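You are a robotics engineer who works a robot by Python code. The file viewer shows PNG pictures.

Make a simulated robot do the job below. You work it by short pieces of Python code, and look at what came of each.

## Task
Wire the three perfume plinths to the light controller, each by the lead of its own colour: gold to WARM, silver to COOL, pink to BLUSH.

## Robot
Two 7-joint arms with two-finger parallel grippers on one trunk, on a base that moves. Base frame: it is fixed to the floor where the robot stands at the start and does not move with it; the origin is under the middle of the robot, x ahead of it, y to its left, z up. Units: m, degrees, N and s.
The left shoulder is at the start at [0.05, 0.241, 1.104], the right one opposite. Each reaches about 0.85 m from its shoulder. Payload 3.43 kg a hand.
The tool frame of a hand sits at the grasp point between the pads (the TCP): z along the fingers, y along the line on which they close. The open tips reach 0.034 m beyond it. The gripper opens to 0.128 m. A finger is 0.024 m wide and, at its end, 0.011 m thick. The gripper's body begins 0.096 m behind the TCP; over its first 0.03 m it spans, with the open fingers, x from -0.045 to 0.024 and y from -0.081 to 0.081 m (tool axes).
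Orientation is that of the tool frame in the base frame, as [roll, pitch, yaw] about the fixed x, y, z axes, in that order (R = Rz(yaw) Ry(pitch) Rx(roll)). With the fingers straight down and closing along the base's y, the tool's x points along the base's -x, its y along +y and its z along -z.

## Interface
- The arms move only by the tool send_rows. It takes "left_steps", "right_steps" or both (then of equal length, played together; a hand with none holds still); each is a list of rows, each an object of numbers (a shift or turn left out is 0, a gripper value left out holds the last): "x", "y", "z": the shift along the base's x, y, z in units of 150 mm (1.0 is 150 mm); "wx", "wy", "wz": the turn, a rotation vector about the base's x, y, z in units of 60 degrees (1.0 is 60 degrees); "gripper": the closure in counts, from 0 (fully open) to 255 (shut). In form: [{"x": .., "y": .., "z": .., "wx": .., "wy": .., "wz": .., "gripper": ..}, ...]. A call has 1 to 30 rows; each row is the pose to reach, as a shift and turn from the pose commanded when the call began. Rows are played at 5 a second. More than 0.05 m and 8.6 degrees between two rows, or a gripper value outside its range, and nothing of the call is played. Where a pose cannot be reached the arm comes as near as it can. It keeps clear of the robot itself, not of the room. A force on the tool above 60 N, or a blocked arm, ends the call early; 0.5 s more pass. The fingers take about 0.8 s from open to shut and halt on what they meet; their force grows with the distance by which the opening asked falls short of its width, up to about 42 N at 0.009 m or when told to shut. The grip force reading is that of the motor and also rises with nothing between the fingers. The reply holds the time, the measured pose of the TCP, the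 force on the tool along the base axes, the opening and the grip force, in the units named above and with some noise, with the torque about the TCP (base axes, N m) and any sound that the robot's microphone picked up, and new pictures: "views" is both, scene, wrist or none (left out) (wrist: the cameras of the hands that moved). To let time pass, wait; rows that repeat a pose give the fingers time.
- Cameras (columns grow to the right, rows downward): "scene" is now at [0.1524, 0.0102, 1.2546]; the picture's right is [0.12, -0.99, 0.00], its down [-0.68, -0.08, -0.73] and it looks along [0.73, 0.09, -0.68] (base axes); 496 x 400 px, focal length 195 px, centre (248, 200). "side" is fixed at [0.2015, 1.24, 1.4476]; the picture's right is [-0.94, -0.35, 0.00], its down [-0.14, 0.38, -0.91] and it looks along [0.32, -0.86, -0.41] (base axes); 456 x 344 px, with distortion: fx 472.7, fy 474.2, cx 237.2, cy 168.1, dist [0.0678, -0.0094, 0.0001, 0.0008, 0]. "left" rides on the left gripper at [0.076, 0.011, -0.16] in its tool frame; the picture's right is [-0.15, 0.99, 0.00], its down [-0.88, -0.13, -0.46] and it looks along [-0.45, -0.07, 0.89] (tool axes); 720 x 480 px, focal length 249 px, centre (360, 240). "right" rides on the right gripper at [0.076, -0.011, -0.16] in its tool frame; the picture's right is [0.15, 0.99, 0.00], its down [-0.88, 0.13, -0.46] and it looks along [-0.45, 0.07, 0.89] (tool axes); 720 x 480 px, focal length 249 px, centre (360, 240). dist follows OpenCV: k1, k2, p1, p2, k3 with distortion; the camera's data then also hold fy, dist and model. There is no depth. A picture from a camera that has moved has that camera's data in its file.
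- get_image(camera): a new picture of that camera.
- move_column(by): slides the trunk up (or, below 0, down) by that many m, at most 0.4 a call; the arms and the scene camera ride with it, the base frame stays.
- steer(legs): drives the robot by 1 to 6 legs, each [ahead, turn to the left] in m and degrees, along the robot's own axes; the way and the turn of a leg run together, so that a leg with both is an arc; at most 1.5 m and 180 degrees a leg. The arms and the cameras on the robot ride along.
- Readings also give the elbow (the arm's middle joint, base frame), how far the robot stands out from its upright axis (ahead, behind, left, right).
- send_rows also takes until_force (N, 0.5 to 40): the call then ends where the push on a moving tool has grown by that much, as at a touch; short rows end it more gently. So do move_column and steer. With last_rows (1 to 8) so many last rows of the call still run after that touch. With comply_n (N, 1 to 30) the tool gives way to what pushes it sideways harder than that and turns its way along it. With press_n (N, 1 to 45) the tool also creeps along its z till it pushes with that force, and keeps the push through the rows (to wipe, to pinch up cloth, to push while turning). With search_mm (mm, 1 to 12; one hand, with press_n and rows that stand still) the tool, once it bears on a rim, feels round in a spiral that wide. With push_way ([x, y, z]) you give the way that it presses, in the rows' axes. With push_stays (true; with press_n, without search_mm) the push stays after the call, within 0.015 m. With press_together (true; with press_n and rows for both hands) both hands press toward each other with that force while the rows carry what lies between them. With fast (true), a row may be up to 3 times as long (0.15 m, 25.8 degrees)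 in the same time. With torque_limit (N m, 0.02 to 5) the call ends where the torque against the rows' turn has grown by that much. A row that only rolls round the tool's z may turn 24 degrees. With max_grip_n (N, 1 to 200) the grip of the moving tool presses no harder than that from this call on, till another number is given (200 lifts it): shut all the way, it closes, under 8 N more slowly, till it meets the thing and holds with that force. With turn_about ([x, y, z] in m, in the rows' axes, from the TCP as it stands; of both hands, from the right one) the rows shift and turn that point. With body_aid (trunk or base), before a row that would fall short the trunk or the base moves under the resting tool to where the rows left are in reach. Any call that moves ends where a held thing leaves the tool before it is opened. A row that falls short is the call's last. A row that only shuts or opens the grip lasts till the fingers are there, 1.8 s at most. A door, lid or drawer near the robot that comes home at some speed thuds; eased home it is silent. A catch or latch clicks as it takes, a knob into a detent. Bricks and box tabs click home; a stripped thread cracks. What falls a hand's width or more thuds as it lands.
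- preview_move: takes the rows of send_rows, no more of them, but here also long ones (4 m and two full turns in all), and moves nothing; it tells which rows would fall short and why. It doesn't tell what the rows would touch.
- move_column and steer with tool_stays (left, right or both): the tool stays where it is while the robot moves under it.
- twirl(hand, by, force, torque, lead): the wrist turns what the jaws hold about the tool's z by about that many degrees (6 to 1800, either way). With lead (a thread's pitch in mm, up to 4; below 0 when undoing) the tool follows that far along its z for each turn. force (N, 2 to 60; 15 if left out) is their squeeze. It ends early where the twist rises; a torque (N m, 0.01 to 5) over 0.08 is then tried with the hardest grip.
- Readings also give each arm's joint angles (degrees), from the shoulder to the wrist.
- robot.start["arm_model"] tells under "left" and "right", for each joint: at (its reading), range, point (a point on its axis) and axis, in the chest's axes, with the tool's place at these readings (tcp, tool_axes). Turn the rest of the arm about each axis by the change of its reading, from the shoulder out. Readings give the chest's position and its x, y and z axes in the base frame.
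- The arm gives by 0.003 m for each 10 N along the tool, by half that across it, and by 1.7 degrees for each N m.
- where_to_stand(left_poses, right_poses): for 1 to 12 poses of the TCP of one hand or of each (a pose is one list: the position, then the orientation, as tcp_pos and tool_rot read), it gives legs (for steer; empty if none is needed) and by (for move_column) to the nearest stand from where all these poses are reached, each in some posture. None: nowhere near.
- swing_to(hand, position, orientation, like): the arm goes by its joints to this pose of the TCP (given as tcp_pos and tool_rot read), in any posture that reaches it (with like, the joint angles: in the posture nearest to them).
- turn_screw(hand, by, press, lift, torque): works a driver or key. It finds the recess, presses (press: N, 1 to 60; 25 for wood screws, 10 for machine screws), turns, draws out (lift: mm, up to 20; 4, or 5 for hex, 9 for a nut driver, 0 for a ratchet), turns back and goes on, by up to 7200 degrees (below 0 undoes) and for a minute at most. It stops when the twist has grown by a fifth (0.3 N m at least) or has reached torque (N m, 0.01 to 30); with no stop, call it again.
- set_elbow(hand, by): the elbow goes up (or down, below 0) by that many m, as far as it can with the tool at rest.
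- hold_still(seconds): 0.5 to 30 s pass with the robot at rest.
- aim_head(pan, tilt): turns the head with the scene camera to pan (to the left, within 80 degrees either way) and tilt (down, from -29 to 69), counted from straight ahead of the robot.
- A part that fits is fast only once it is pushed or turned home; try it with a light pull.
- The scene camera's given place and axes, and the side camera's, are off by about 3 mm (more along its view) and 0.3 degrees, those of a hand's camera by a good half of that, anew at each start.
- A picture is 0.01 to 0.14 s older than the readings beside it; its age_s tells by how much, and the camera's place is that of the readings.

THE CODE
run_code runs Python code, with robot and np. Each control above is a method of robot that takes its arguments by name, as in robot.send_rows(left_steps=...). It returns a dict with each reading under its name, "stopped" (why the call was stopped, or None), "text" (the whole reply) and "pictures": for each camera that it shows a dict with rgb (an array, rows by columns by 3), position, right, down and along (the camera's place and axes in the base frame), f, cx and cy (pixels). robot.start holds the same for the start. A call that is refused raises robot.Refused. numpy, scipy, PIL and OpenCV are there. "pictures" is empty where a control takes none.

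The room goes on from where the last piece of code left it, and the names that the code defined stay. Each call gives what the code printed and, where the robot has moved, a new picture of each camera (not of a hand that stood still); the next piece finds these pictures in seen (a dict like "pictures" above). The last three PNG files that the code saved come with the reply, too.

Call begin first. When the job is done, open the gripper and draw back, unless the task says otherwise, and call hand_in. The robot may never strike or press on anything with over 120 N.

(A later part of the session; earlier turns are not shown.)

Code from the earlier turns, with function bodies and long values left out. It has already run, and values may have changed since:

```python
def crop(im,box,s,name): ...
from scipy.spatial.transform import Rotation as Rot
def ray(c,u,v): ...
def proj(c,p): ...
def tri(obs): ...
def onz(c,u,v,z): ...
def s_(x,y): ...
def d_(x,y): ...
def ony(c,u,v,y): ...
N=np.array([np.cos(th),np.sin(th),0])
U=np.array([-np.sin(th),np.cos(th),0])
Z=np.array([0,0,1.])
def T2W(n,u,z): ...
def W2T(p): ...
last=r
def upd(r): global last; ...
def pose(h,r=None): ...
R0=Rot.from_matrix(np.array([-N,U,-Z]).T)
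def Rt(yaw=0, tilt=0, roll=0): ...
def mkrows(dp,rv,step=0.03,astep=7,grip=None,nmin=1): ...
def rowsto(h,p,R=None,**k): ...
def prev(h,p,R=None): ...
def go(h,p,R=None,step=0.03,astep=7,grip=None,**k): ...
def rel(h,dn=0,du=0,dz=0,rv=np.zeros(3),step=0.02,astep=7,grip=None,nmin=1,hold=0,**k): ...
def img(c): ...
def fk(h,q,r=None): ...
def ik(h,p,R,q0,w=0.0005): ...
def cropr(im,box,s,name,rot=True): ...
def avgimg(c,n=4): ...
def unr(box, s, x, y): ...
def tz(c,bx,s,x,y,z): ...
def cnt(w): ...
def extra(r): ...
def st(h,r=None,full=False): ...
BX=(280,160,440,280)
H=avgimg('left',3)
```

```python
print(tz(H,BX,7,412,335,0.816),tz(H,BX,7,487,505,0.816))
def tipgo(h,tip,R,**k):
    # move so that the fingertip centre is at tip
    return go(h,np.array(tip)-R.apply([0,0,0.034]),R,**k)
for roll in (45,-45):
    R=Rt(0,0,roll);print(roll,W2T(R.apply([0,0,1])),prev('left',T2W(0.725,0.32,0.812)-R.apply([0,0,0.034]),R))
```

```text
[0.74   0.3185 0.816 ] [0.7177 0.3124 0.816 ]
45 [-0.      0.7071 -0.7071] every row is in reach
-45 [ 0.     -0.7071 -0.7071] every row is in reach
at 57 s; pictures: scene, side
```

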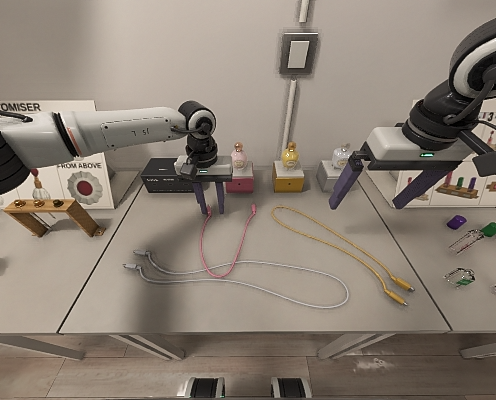

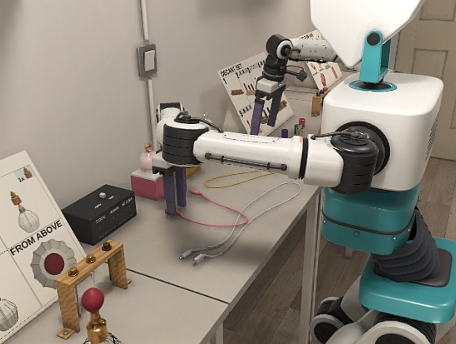

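```python
go('left',T2W(0.729,0.3155,0.8445),Rt(12,0),step=0.01)
rel('left',grip=255,hold=3,max_grip_n=20)
rel('left',dz=0.012)
def tiprows(h,tip,R,step=0.02,astep=6,grip=None):
    p0,Ra=pose(h);t0=p0+Ra.apply([0,0,0.034]);rv=(R*Ra.inv()).as_rotvec()
    n=int(max(1,np.ceil(np.linalg.norm(tip-t0)/step),np.ceil(np.degrees(np.linalg.norm(rv))/astep)))
    rows=[]
    for i in range(1,n+1):
        f=i/n;Ri=Rot.from_rotvec(rv*f)*Ra;p=t0+(tip-t0)*f-Ri.apply([0,0,0.034])
        d=(p-p0)/0.15;w=np.degrees(rv*f)/60
        row=dict(x=float(d[0]),y=float(d[1]),z=float(d[2]),wx=float(w[0]),wy=float(w[1]),wz=float(w[2]))
        if grip is not None:row['gripper']=grip
        rows.append(row)
    return rows
def tipgo(h,tip,R,step=0.02,astep=6,grip=None,**k):
    r=upd(robot.send_rows(**{h+'_steps':tiprows(h,np.array(tip),R,step,astep,grip)},**k));st(h);extra(r)
    p,Ra=pose(h);print('    tip',W2T(p+Ra.apply([0,0,0.034])));return r
tipgo('left',T2W(0.725,0.34,0.828),Rt(0,0,48))
H=avgimg('left',2);cropr(H['rgb'],BX,7,'a.png')
st('left',full=True)
```

```text
l T [0.7294 0.3151 0.8453] yaw/roll/tilt [12.3  0.1 -0. ] F [-0.1  0.4 -0.3] M [ 0.   -0.02 -0.02] w 0.0399 gf 0.1  
l T [0.7294 0.3151 0.8454] yaw/roll/tilt [12.3  0.1 -0. ] F [-0.8  0.3  0.9] M [-0.    0.03  0.04] w 0.0077 gf 27.6  
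l T [0.729  0.3163 0.8566] yaw/roll/tilt [12.3  0.1  0.1] F [ 0.3  0.  -0.6] M [-0.01  0.01 -0.05] w 0.0077 gf 28.1  
l T [0.7249 0.3142 0.8496] yaw/roll/tilt [-0.  47.9  0. ] F [-0.3 -0.3 -0.4] M [0.03 0.01 0.01] w 0.0077 gf 27.7  
    tip [0.7249 0.3395 0.8268]
l T [0.7249 0.3142 0.8496] yaw/roll/tilt [-0.  47.9  0. ] F [-0.3 -0.3 -0.4] M [0.03 0.01 0.01] w 0.0077 gf 27.7  q [  92.  -13. -120.   44.  -94.  110. -127.] elb [0.54 0.36 1.1 ]
at 64 s; pictures: scene, left, side, a.png
```

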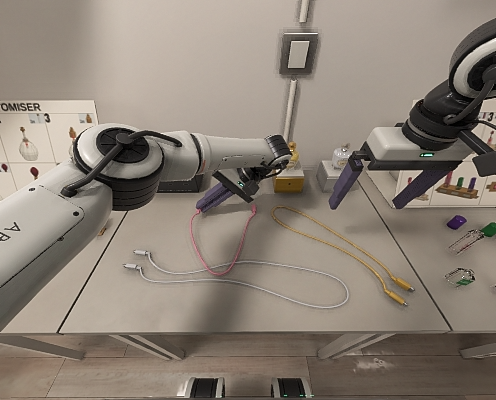

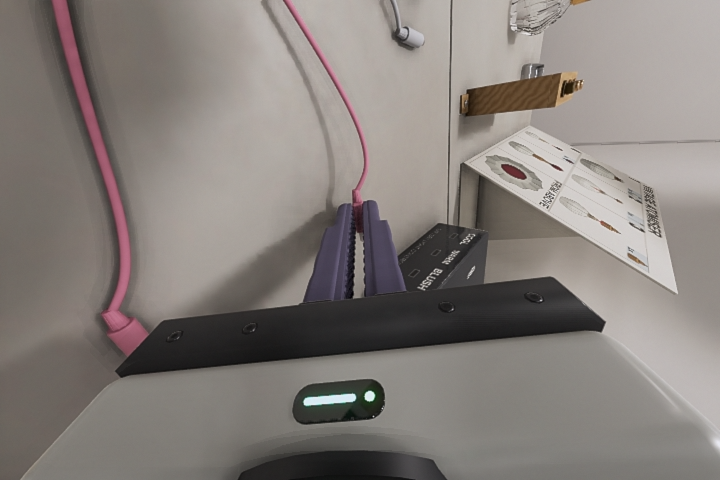

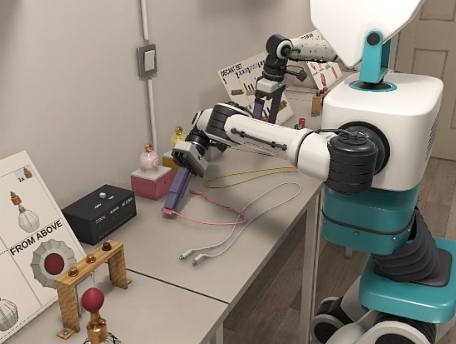

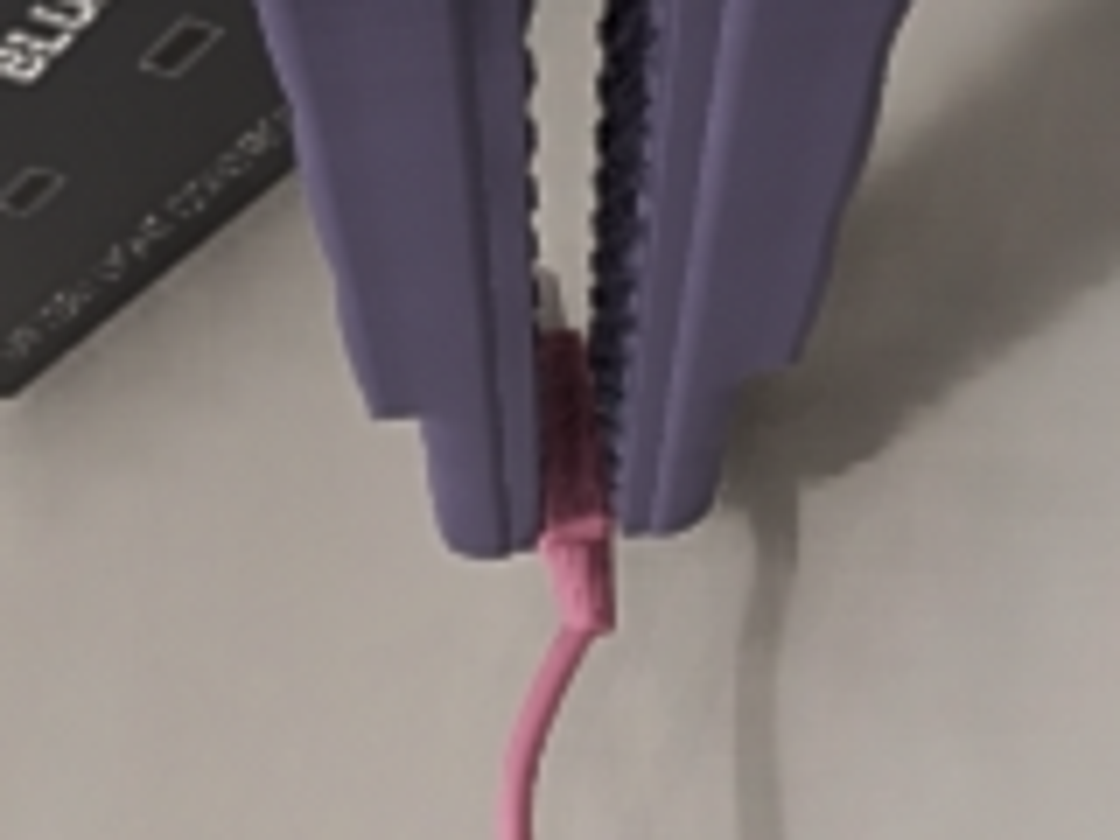

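```python
rel('left',dz=-0.0125,step=0.002,until_force=2)
rel('left',grip=cnt(0.013),hold=3)
d=W2T(pose('left')[1].apply([0,0,-0.02]))
rel('left',*d,step=0.004)
H=avgimg('left',2);cropr(H['rgb'],BX,7,'a.png')
tipgo('left',T2W(0.725,0.335,0.84),Rt(0,0,0),grip=cnt(0.04))
H=avgimg('left',2);cropr(H['rgb'],BX,7,'b.png')
```

```text
l T [0.7255 0.3144 0.8388] yaw/roll/tilt [-0.  47.9  0. ] F [ 0.3  0.1 -0.8] M [-0.    0.02 -0.01] w 0.0077 gf 27.7  
l T [0.7255 0.3144 0.8388] yaw/roll/tilt [-0.  47.9  0. ] F [-0.3  0.1 -0.1] M [ 0.   -0.01  0.01] w 0.013 gf 0.1  
l T [0.7257 0.2985 0.8522] yaw/roll/tilt [-0.  47.9  0. ] F [ 0.2 -0.2  0.4] M [0.01 0.02 0.  ] w 0.013 gf 0.1  
l T [0.7242 0.3361 0.8746] yaw/roll/tilt [ 0.  -0.3 -0.1] F [-0.6  0.5  0.4] M [-0.    0.02  0.02] w 0.0399 gf 0.1  
    tip [0.7242 0.3359 0.8406]
at 70 s; pictures: scene, left, side, a.png, b.png
```

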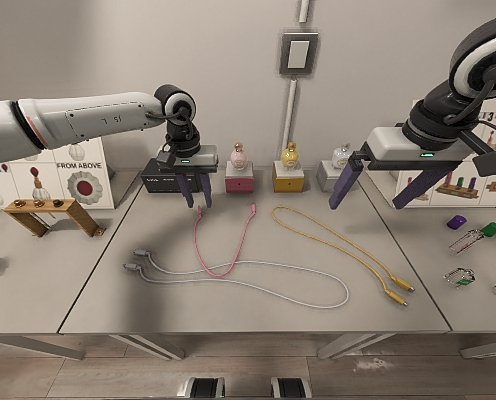

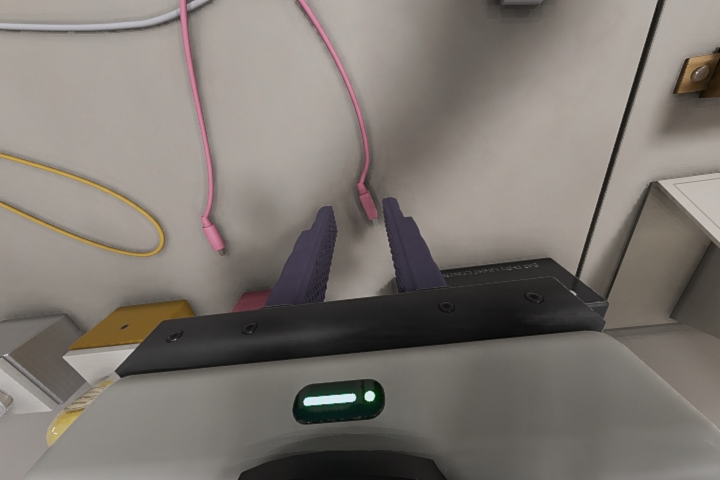

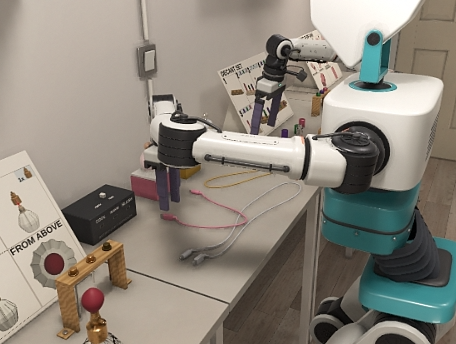

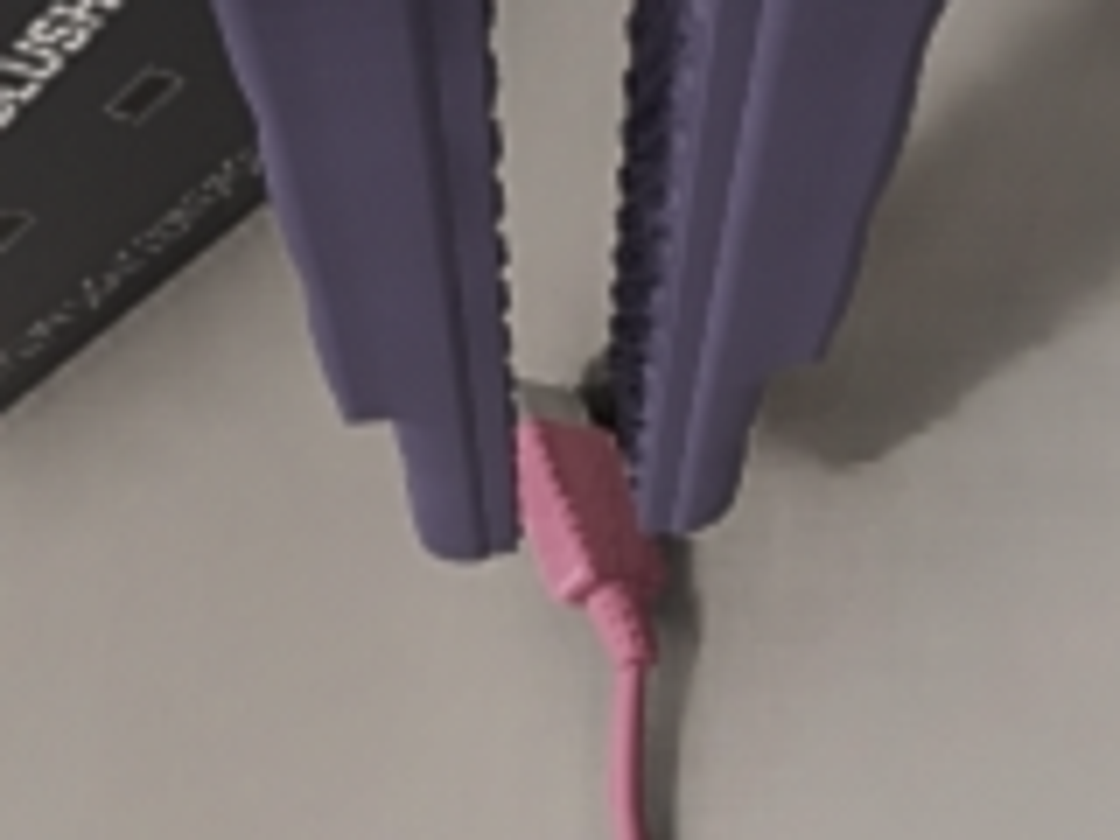

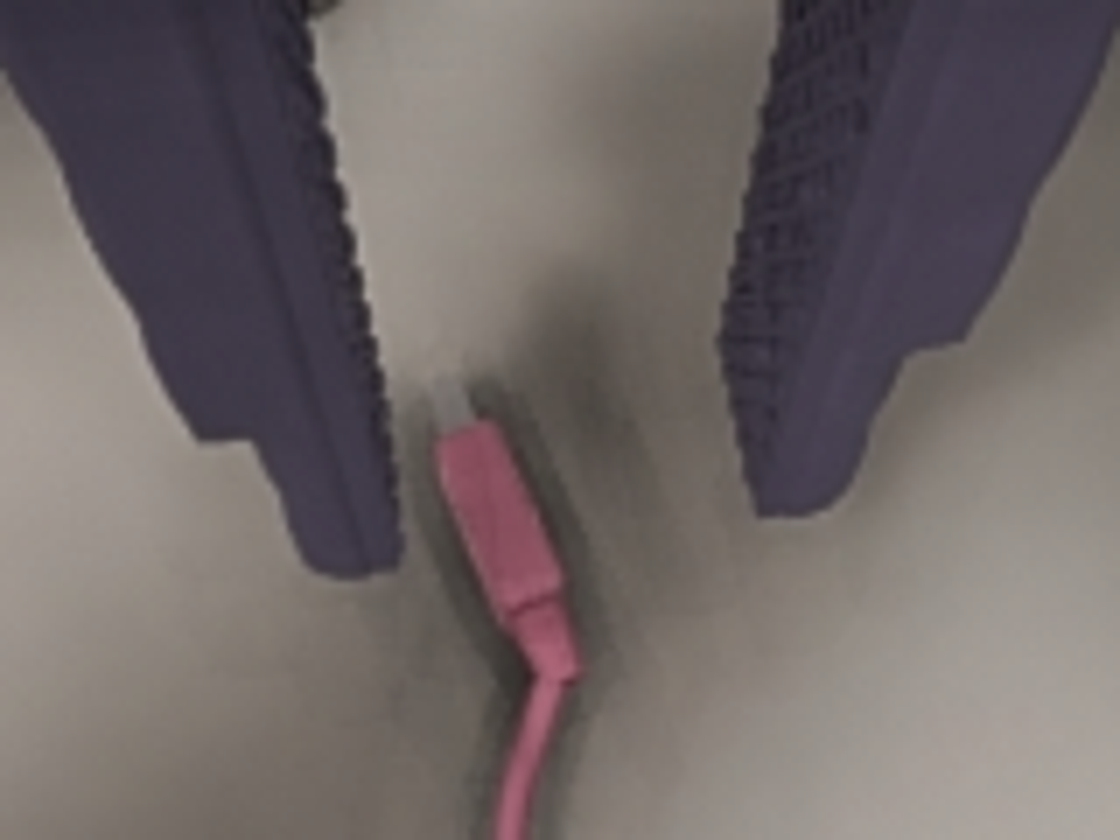

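```python
a=tz(H,BX,7,465,432,0.816);b=tz(H,BX,7,533,588,0.816);print(a,b)
c=(a+b)/2;yaw=np.degrees(np.arctan2(a[1]-b[1],a[0]-b[0]));print(c,yaw)
go('left',T2W(c[0],c[1],0.86),Rt(yaw,0))
go('left',T2W(c[0],c[1],0.837),Rt(yaw,0),step=0.01)
rel('left',grip=255,hold=3,max_grip_n=20)
rel('left',dz=0.012)
go('left',T2W(0.69,0.26,0.849),Rt(5,0),step=0.015)
go('left',T2W(0.69,0.26,0.8375),Rt(5,0),step=0.005)
rel('left',grip=cnt(0.03),hold=3)
rel('left',dz=0.06)
go('left',T2W(0.66,0.48,0.96),Rt(0,0))
print(prev('right',T2W(0.71,0.265,0.87),Rt(5,0)))
go('right',T2W(0.69,0.22,0.94),Rt(5,0),grip=cnt(0.03))
go('right',T2W(0.71,0.265,0.87),Rt(5,0))
st('right',full=True)
H=avgimg('right',2);cropr(H['rgb'],BX,7,'a.png')
```

```text
[0.737  0.3467 0.816 ] [0.7143 0.3407 0.816 ]
[0.72565 0.3437  0.816  ] 14.805665326255737
l T [0.7263 0.3439 0.8587] yaw/roll/tilt [14.6  0.2 -0.1] F [-0.5 -0.8 -0.5] M [0.02 0.   0.02] w 0.0399 gf 0.1  
l T [0.7227 0.3435 0.8382] yaw/roll/tilt [14.9 -0.   0.5] F [ 0.4 -0.5  0. ] M [ 0.02 -0.03 -0.01] w 0.0399 gf 0.1  
l T [0.7228 0.3434 0.8381] yaw/roll/tilt [14.9 -0.   0.5] F [ 1.  -0.8 -0.2] M [ 0.01 -0.03 -0.04] w 0.0078 gf 27.6  
l T [0.7226 0.3418 0.849 ] yaw/roll/tilt [14.9 -0.   0.5] F [ 0.  -0.3 -0.3] M [ 0.01 -0.02 -0.01] w 0.0078 gf 27.6  
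l T [0.6908 0.2628 0.8491] yaw/roll/tilt [ 5.1  0.1 -0.4] F [0.9 0.8 0.1] M [-0.01 -0.01 -0.01] w 0.0078 gf 28.1  
l T [0.6906 0.258  0.8376] yaw/roll/tilt [5.  0.  0.2] F [0.  0.  0.8] M [0.02 0.01 0.  ] w 0.0078 gf 27.3  
l T [0.6906 0.258  0.8375] yaw/roll/tilt [5.  0.  0.2] F [ 0.6 -0.2 -0.1] M [0.01 0.01 0.03] w 0.0297 gf 0.1  
l T [0.6931 0.2595 0.8973] yaw/roll/tilt [ 5.  -0.1  0.2] F [ 0.3 -0.3  0. ] M [ 0.   -0.02  0.01] w 0.0297 gf 0.1  
l T [0.6572 0.4786 0.9605] yaw/roll/tilt [-0.3 -0.2  0.2] F [-0.7  0.5  0.1] M [0.05 0.01 0.  ] w 0.0297 gf 0.1  
every row is in reach
r T [0.6891 0.2206 0.9424] yaw/roll/tilt [ 5.  -0.3  0.2] F [ 0.4 -0.3 -1.2] M [0.04 0.03 0.  ] w 0.0302 gf 0.0  
r T [0.7104 0.2652 0.8681] yaw/roll/tilt [ 5.1  0.  -0.1] F [ 0.5  0.4 -0.4] M [ 0.03 -0.03  0.02] w 0.0302 gf 0.1  
r T [0.7104 0.2652 0.8681] yaw/roll/tilt [ 5.1  0.  -0.1] F [ 0.5  0.4 -0.4] M [ 0.03 -0.03  0.02] w 0.0302 gf 0.1  q [  94.   -6.  -95.   54.  -84.   88. -125.] elb [0.54 0.01 1.11]
at 86 s; pictures: scene, right, left, side, a.png
```

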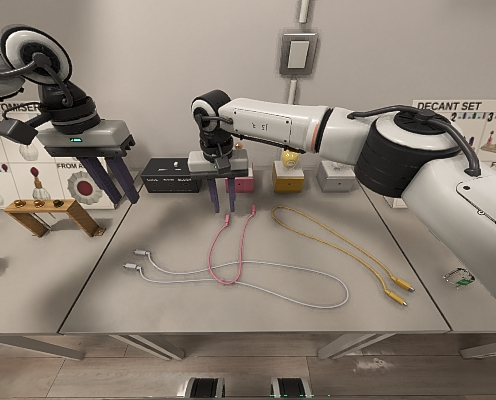

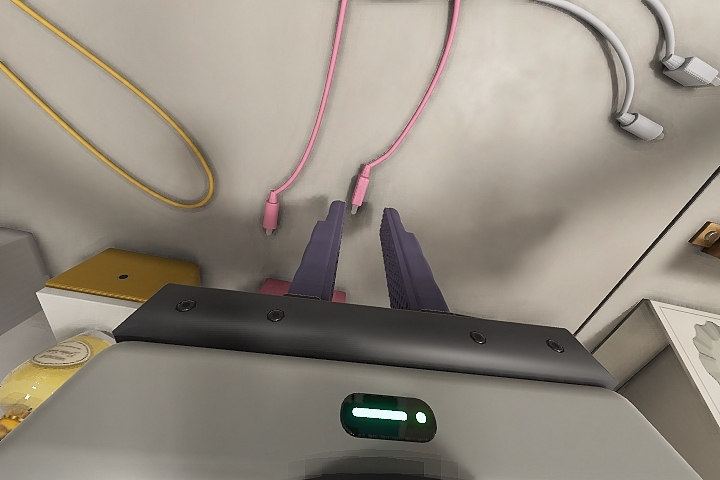

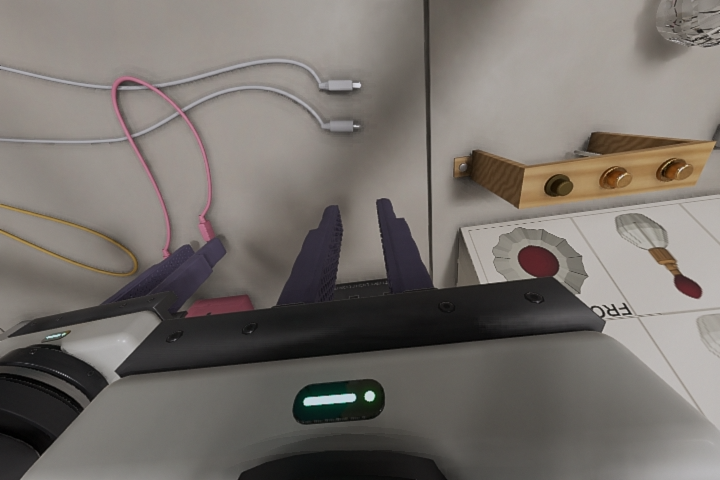

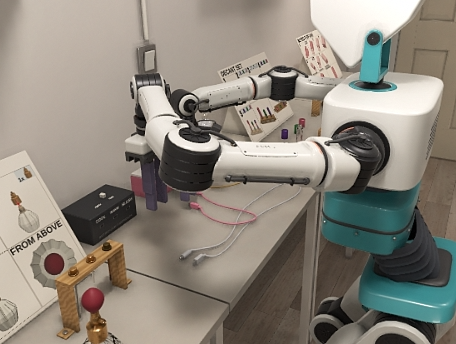

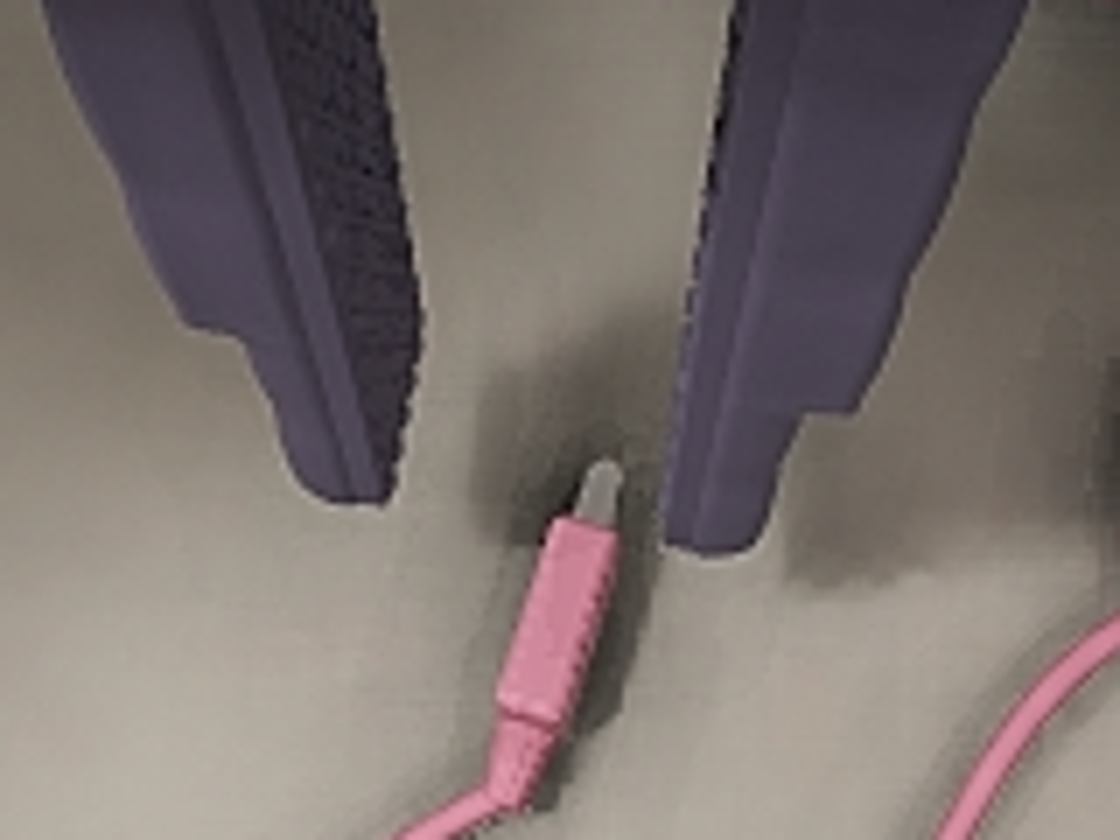

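```python
a=tz(H,BX,7,586,522,0.816);b=tz(H,BX,7,528,708,0.816);t=tz(H,BX,7,607,460,0.814);print(a,b,t)
yaw=np.degrees(np.arctan2(a[1]-b[1],a[0]-b[0]));print(yaw,np.linalg.norm(a-b))
def intool(h,c,u,v,zt,r=None):
    p,R=pose(h,r);o,d=ray(c,u,v);o=R.inv().apply(o-p);d=R.inv().apply(d)
    return (o+d*(zt-o[2])/d[2]).round(4)
print(intool('right',H,*unr(BX,7,388,500),0.034),intool('right',H,*unr(BX,7,665,548),0.034),intool('right',H,*unr(BX,7,423,320),0.034))
ax=np.array([np.cos(np.radians(yaw)),np.sin(np.radians(yaw))])
c=a[:2]+ax*0.0140
go('right',T2W(c[0],c[1],0.852),Rt(yaw,0),step=0.01,grip=cnt(0.02))
go('right',T2W(c[0],c[1],0.8355),Rt(yaw,0),step=0.005,until_force=3)
H=avgimg('right',2);cropr(H['rgb'],BX,7,'a.png')
```

```text
[0.709  0.2611 0.816 ] [0.6844 0.2626 0.816 ] [0.7187 0.2605 0.814 ]
-3.4893249057964004 0.024645689278249002
[0.0086 0.0187 0.034 ] [ 0.0096 -0.0141  0.034 ] [-0.015   0.0189  0.034 ]
r T [0.7236 0.2607 0.8532] yaw/roll/tilt [-3.5  0.  -0.2] F [-0.9 -0.2 -0.6] M [ 0.   -0.02 -0.01] w 0.0202 gf 0.0  
r T [0.7222 0.2595 0.8344] yaw/roll/tilt [-3.4  0.1  0.3] F [-0.7 -0.3  0.1] M [-0.02 -0.    0.  ] w 0.0202 gf 0.0
at 88 s; pictures: scene, right, side, a.png
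```

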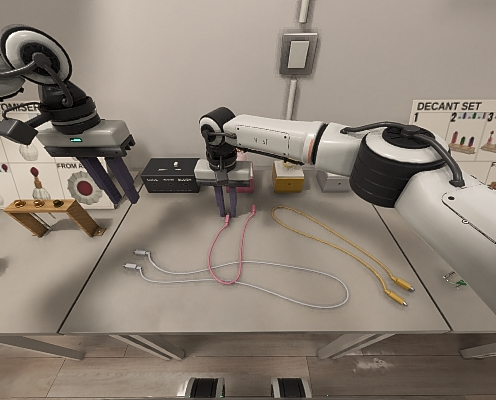

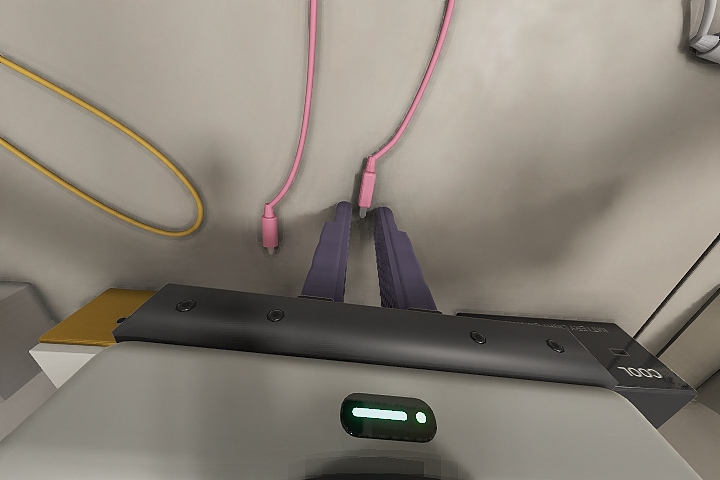

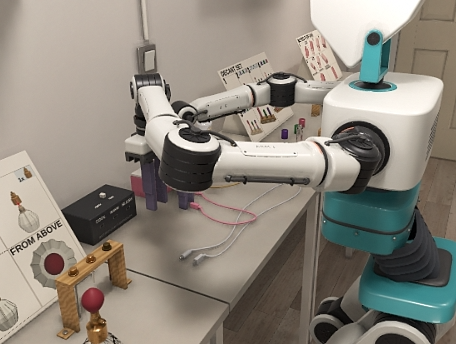

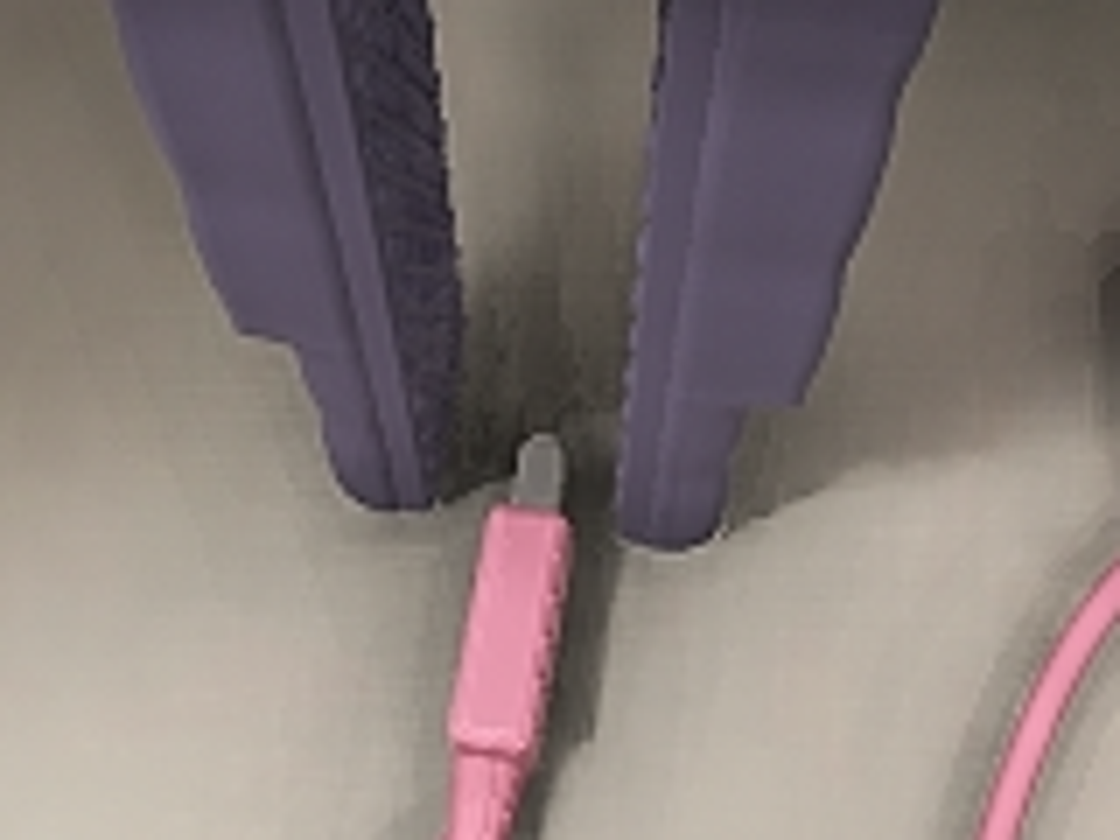

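```python
zt=pose('right')[0][2]-0.816
bf=intool('right',H,*unr(BX,7,528,510),zt);print(bf,intool('right',H,*unr(BX,7,542,435),zt+0.002),intool('right',H,*unr(BX,7,432,508),0.034),intool('right',H,*unr(BX,7,620,540),0.034))
mv=W2T(pose('right')[1].apply([bf[0]-0.0092-0.0015,bf[1]-0.0022,0]));print(mv)
rel('right',mv[0],mv[1],0.0005)
rel('right',grip=255,hold=4,max_grip_n=30)
rel('right',dz=0.03,step=0.01)
H=avgimg('right',2);cropr(H['rgb'],BX,7,'a.png')
```

```text
[0.0136 0.001  0.0184] [0.0041 0.001  0.0204] [0.0096 0.0133 0.034 ] [ 0.0102 -0.0089  0.034 ]
[-0.003 -0.001 -0.   ]
r T [0.719  0.2579 0.8343] yaw/roll/tilt [-3.4  0.1  0.3] F [ 0.2 -0.7  0.7] M [-0.01  0.02  0.01] w 0.0202 gf 0.0  
r T [0.719  0.258  0.8343] yaw/roll/tilt [-3.4  0.1  0.5] F [-0.2 -0.3 -0.6] M [0.04 0.01 0.02] w 0.0077 gf 31.8  
r T [0.7188 0.2569 0.866 ] yaw/roll/tilt [-3.3  0.1  0.5] F [-0.7  0.4 -0.3] M [-0.    0.01  0.01] w 0.0077 gf 32.0
at 91 s; pictures: scene, right, side, a.png
```

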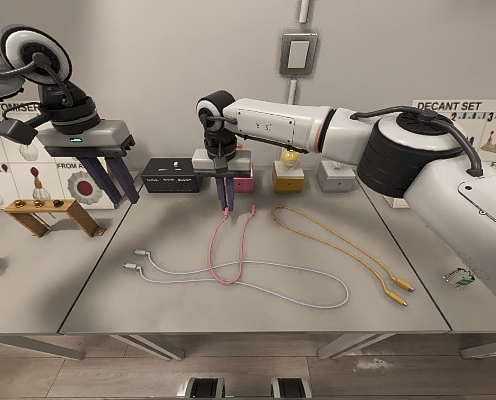

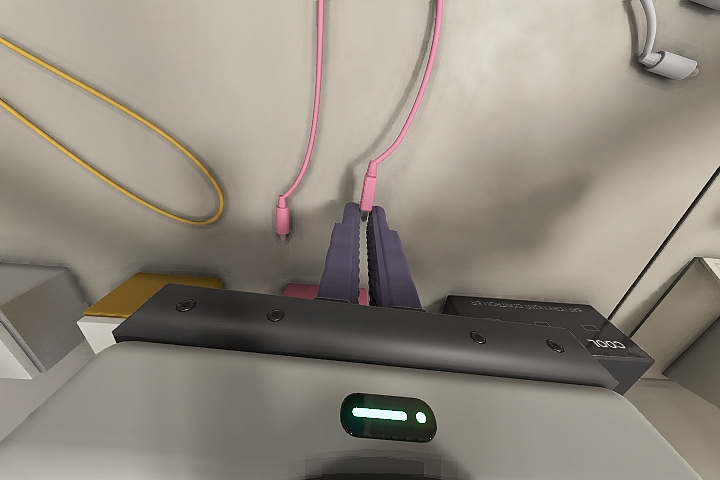

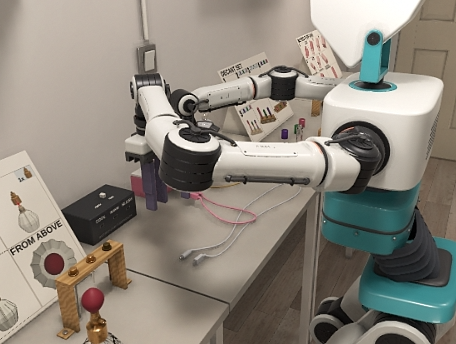

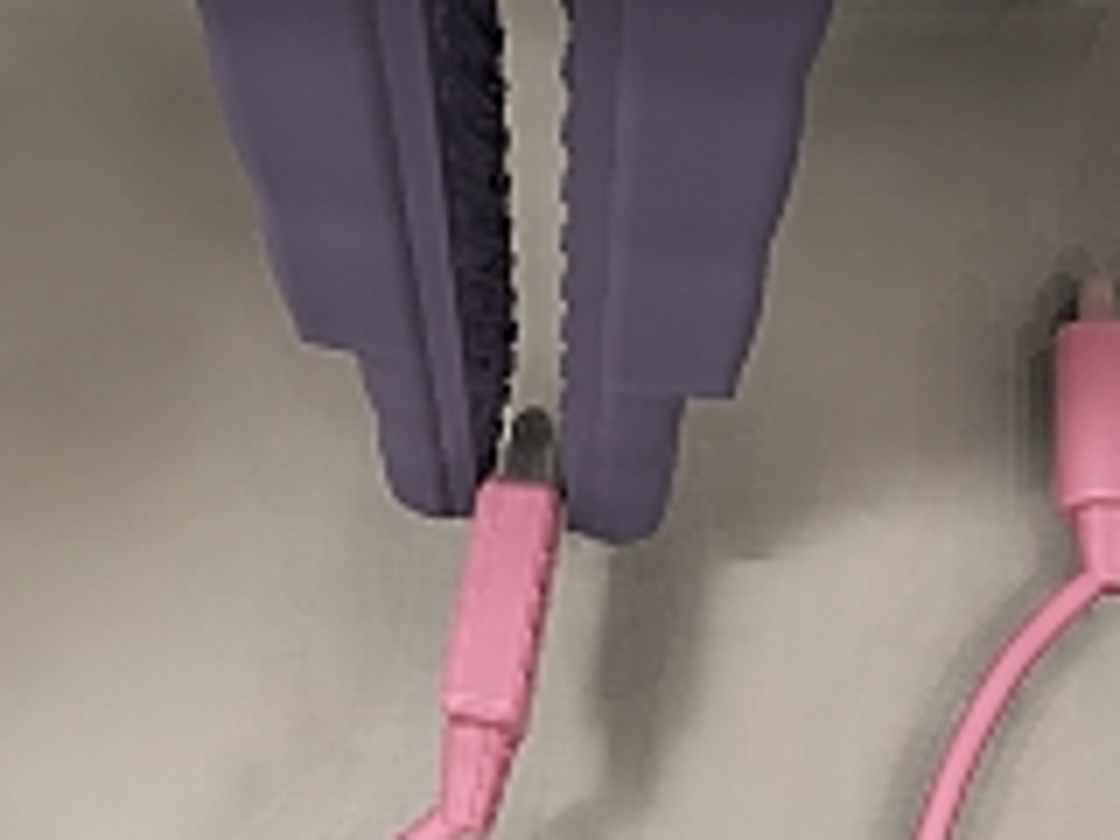

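```python
tipgo('right',T2W(0.69,0.25,0.865),Rt(0,0,45))
st('right',full=True)
def plugfront_R():
    p,R=pose('right');return p+R.apply([0.0105,0,0.0263])
pf=plugfront_R();print(W2T(pf))
RL=Rt(0,0,-45)
pL=pf-RL.apply([-0.0165,0,0.028])
pre=pL-RL.apply([0,0,0.06])
print(W2T(pL),prev('left',pre,RL),prev('left',pL,RL))
go('left',pre,RL,grip=cnt(0.032))
st('left',full=True)
H=avgimg('left',2);cropr(H['rgb'],(280,120,440,240),7,'a.png')
H2=avgimg('right',2);cropr(H2['rgb'],(280,140,440,260),7,'b.png')
```

```text
r T [0.6912 0.2252 0.889 ] yaw/roll/tilt [-0.4 45.  -0.4] F [ 0.2  0.1 -0.5] M [-0.03 -0.02 -0.04] w 0.0077 gf 32.2  
    tip [0.6911 0.2492 0.865 ]
r T [0.6912 0.2252 0.889 ] yaw/roll/tilt [-0.4 45.  -0.4] F [ 0.2  0.1 -0.5] M [-0.03 -0.02 -0.04] w 0.0077 gf 32.2  q [  76.   30.  -78.   88.  -74.   58. -131.] elb [ 0.51 -0.18  1.04]
[0.6807 0.2438 0.8705]
[0.6642 0.2636 0.8903] every row is in reach every row is in reach
l T [0.6635 0.3051 0.9316] yaw/roll/tilt [ -0.5 -45.1   0.1] F [-0.6  0.   0.8] M [ 0.01 -0.02  0.04] w 0.0318 gf 0.1  
l T [0.6635 0.3051 0.9316] yaw/roll/tilt [ -0.5 -45.1   0.1] F [-0.6  0.   0.8] M [ 0.01 -0.02  0.04] w 0.0318 gf 0.1  q [  86.   53.  -85.  100.  -58.   61. -142.] elb [0.44 0.68 1.09]
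at 96 s; pictures: scene, right, left, side, a.png, b.png
```

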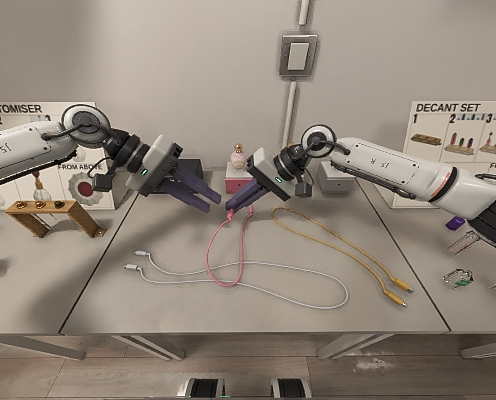

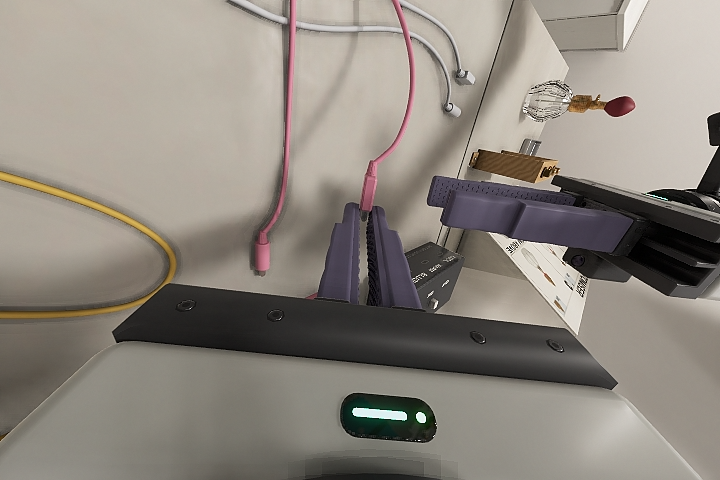

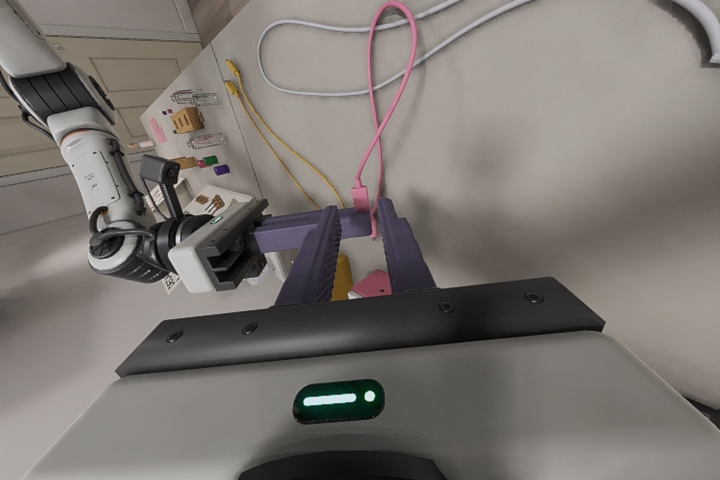

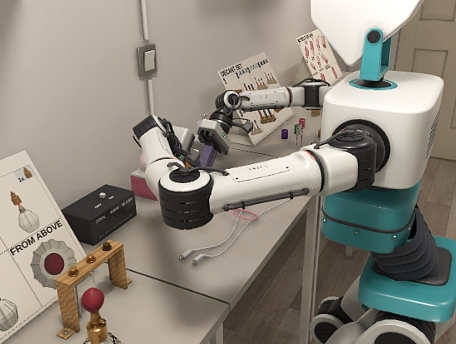

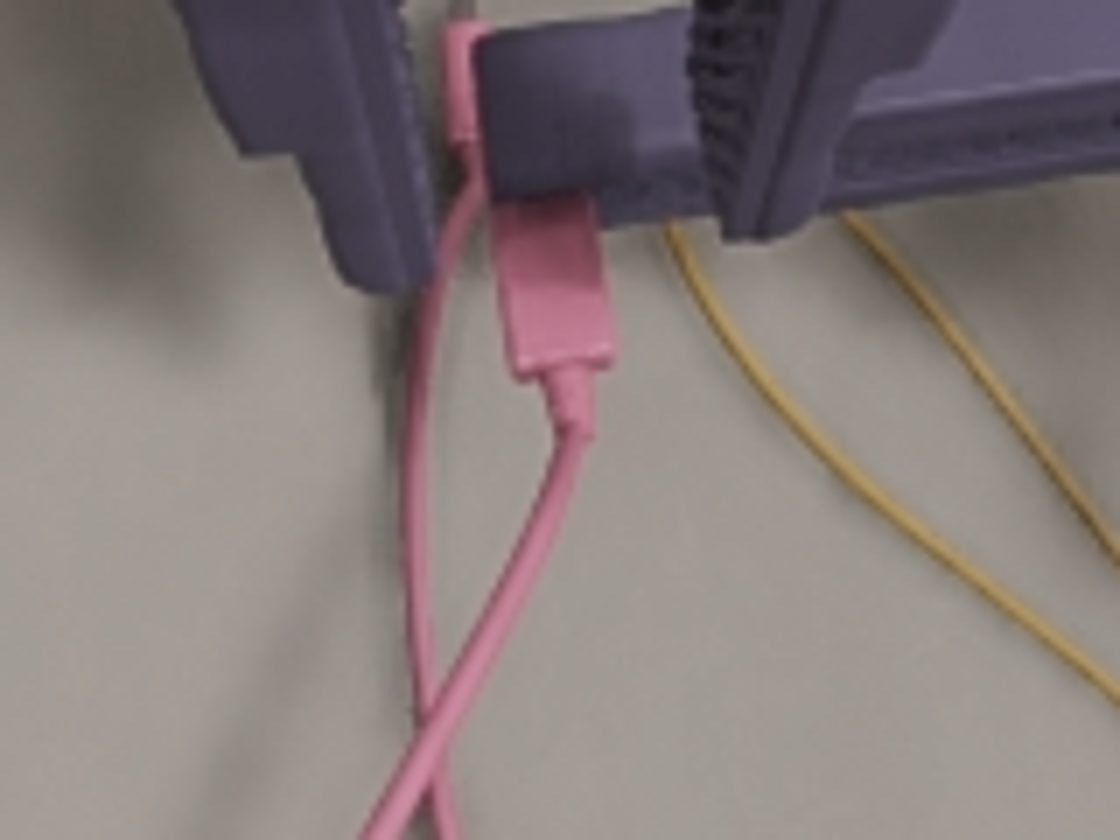

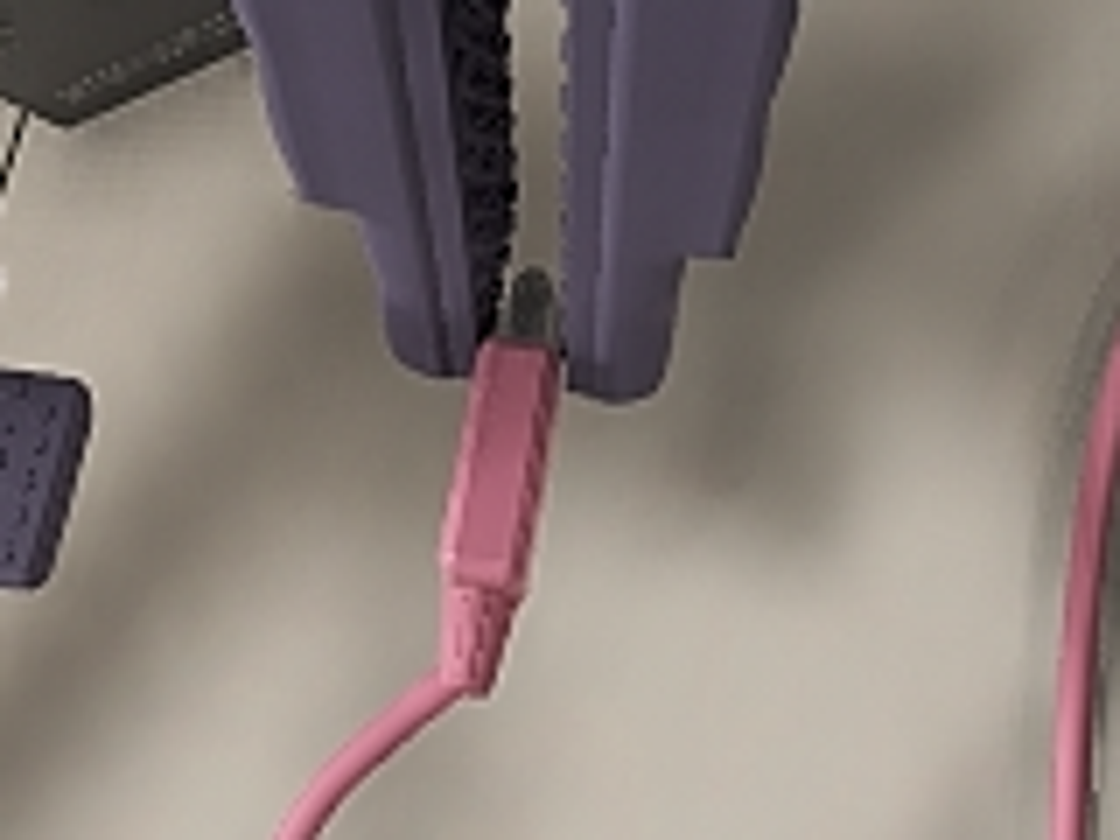

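```python
go('left',pL-RL.apply([0,0,0.02]),RL,step=0.015)
go('left',pL,RL,step=0.005,until_force=3)
H=avgimg('left',2);cropr(H['rgb'],BX,7,'a.png')
H2=avgimg('right',2);cropr(H2['rgb'],(280,140,440,260),7,'b.png')
p,R=pose('left');print(R.inv().apply(plugfront_R()-p))
```

```text
l T [0.6644 0.2812 0.9051] yaw/roll/tilt [  0.2 -44.9   0. ] F [-0.6  1.1  0.5] M [-0.04  0.02  0.01] w 0.0318 gf 0.1  
l T [0.6651 0.2607 0.8894] yaw/roll/tilt [  0.2 -44.9   0. ] F [0.1 0.2 0.8] M [ 0.01  0.   -0.01] w 0.0318 gf 0.0  
[-0.01529708  0.00141593  0.02549076]
at 101 s; pictures: scene, left, side, a.png, b.png
```

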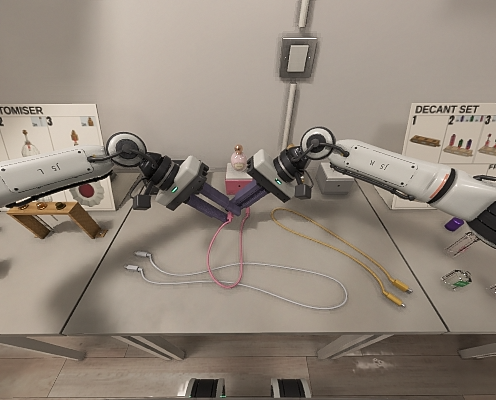

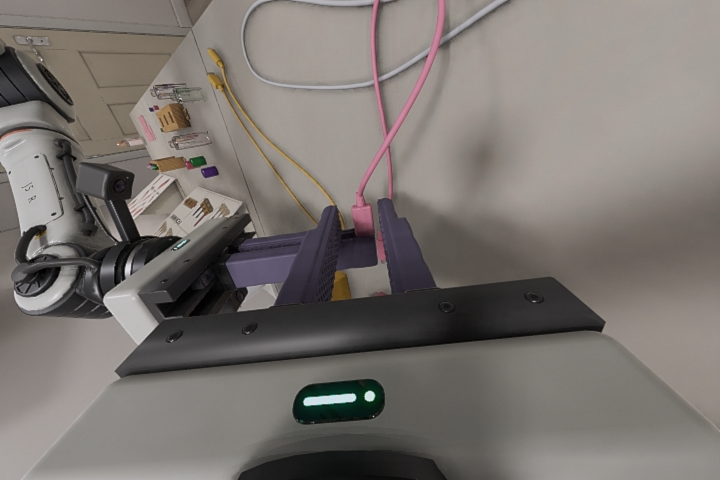

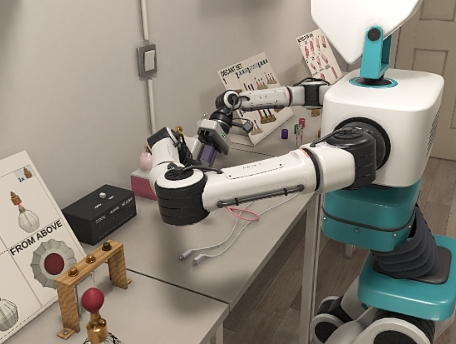

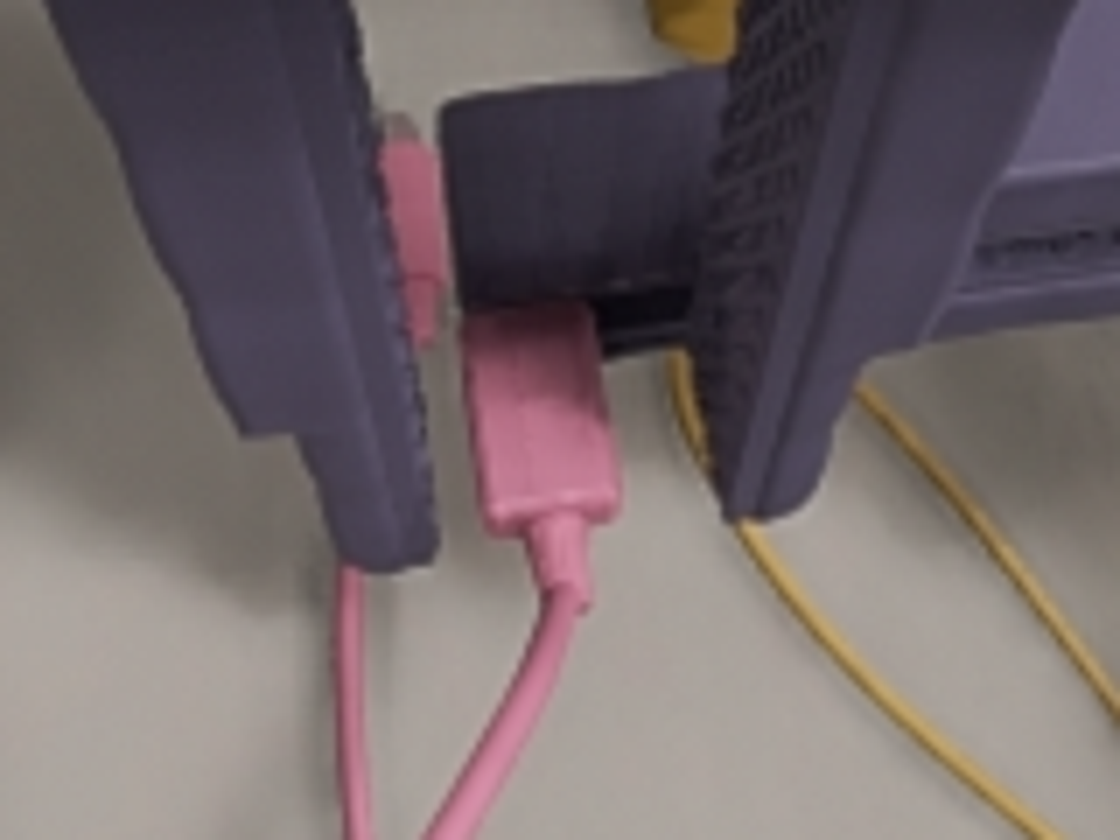

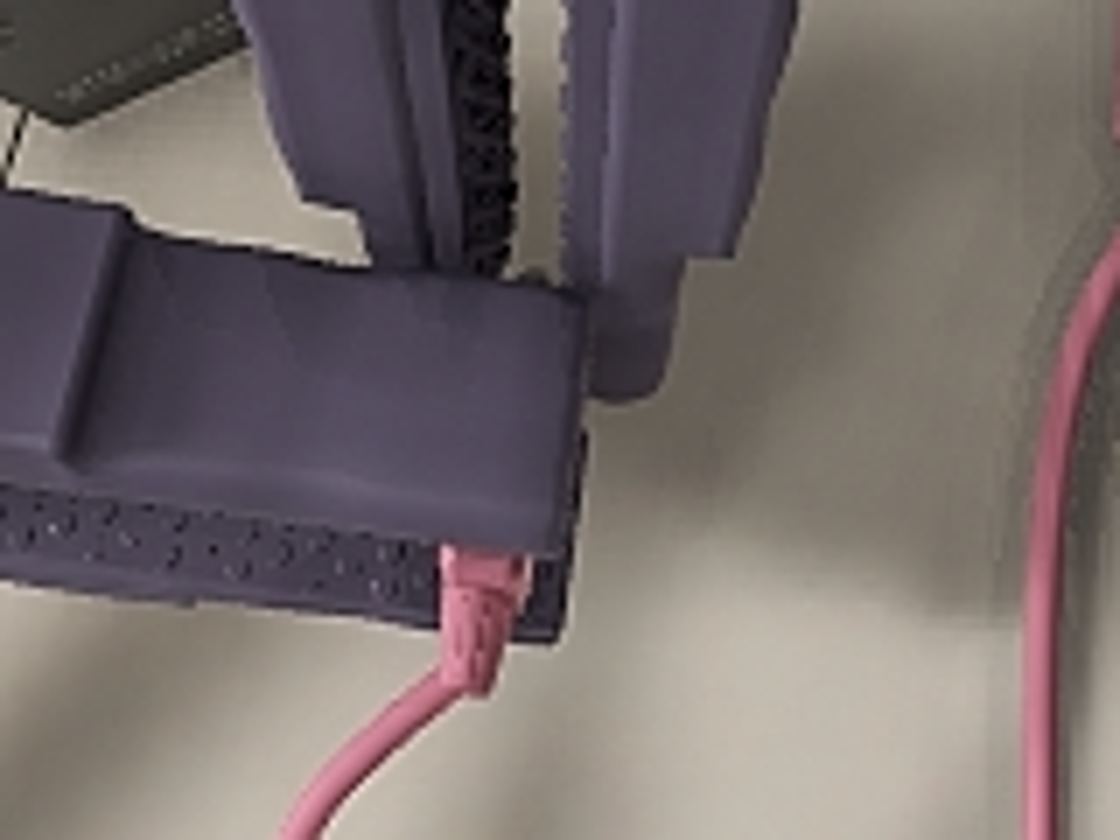

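```python
def relt(h,v,**k):
    d=W2T(pose(h)[1].apply(v));return rel(h,*d,**k)
relt('left',[0.0005,0.0025,0])
rel('left',grip=255,hold=4,max_grip_n=200)
st('right')
H=avgimg('left',2);cropr(H['rgb'],BX,7,'a.png')
```

```text
l T [0.6653 0.2635 0.8891] yaw/roll/tilt [  0.2 -44.9   0. ] F [ 0.7 -0.3 -0.2] M [ 0.    0.   -0.02] w 0.0318 gf 0.0  
l T [0.6648 0.2638 0.8896] yaw/roll/tilt [  0.1 -44.9   0.3] F [ 0.2  2.3 -0.2] M [0.05 0.05 0.04] w 0.0148 gf 42.2  
r T [0.6903 0.2261 0.8895] yaw/roll/tilt [-0.3 44.9 -0.6] F [-0.6 -1.4  0.4] M [-0.06  0.    0.03] w 0.0077 gf 32.3
at 105 s; pictures: scene, left, side, a.png
```

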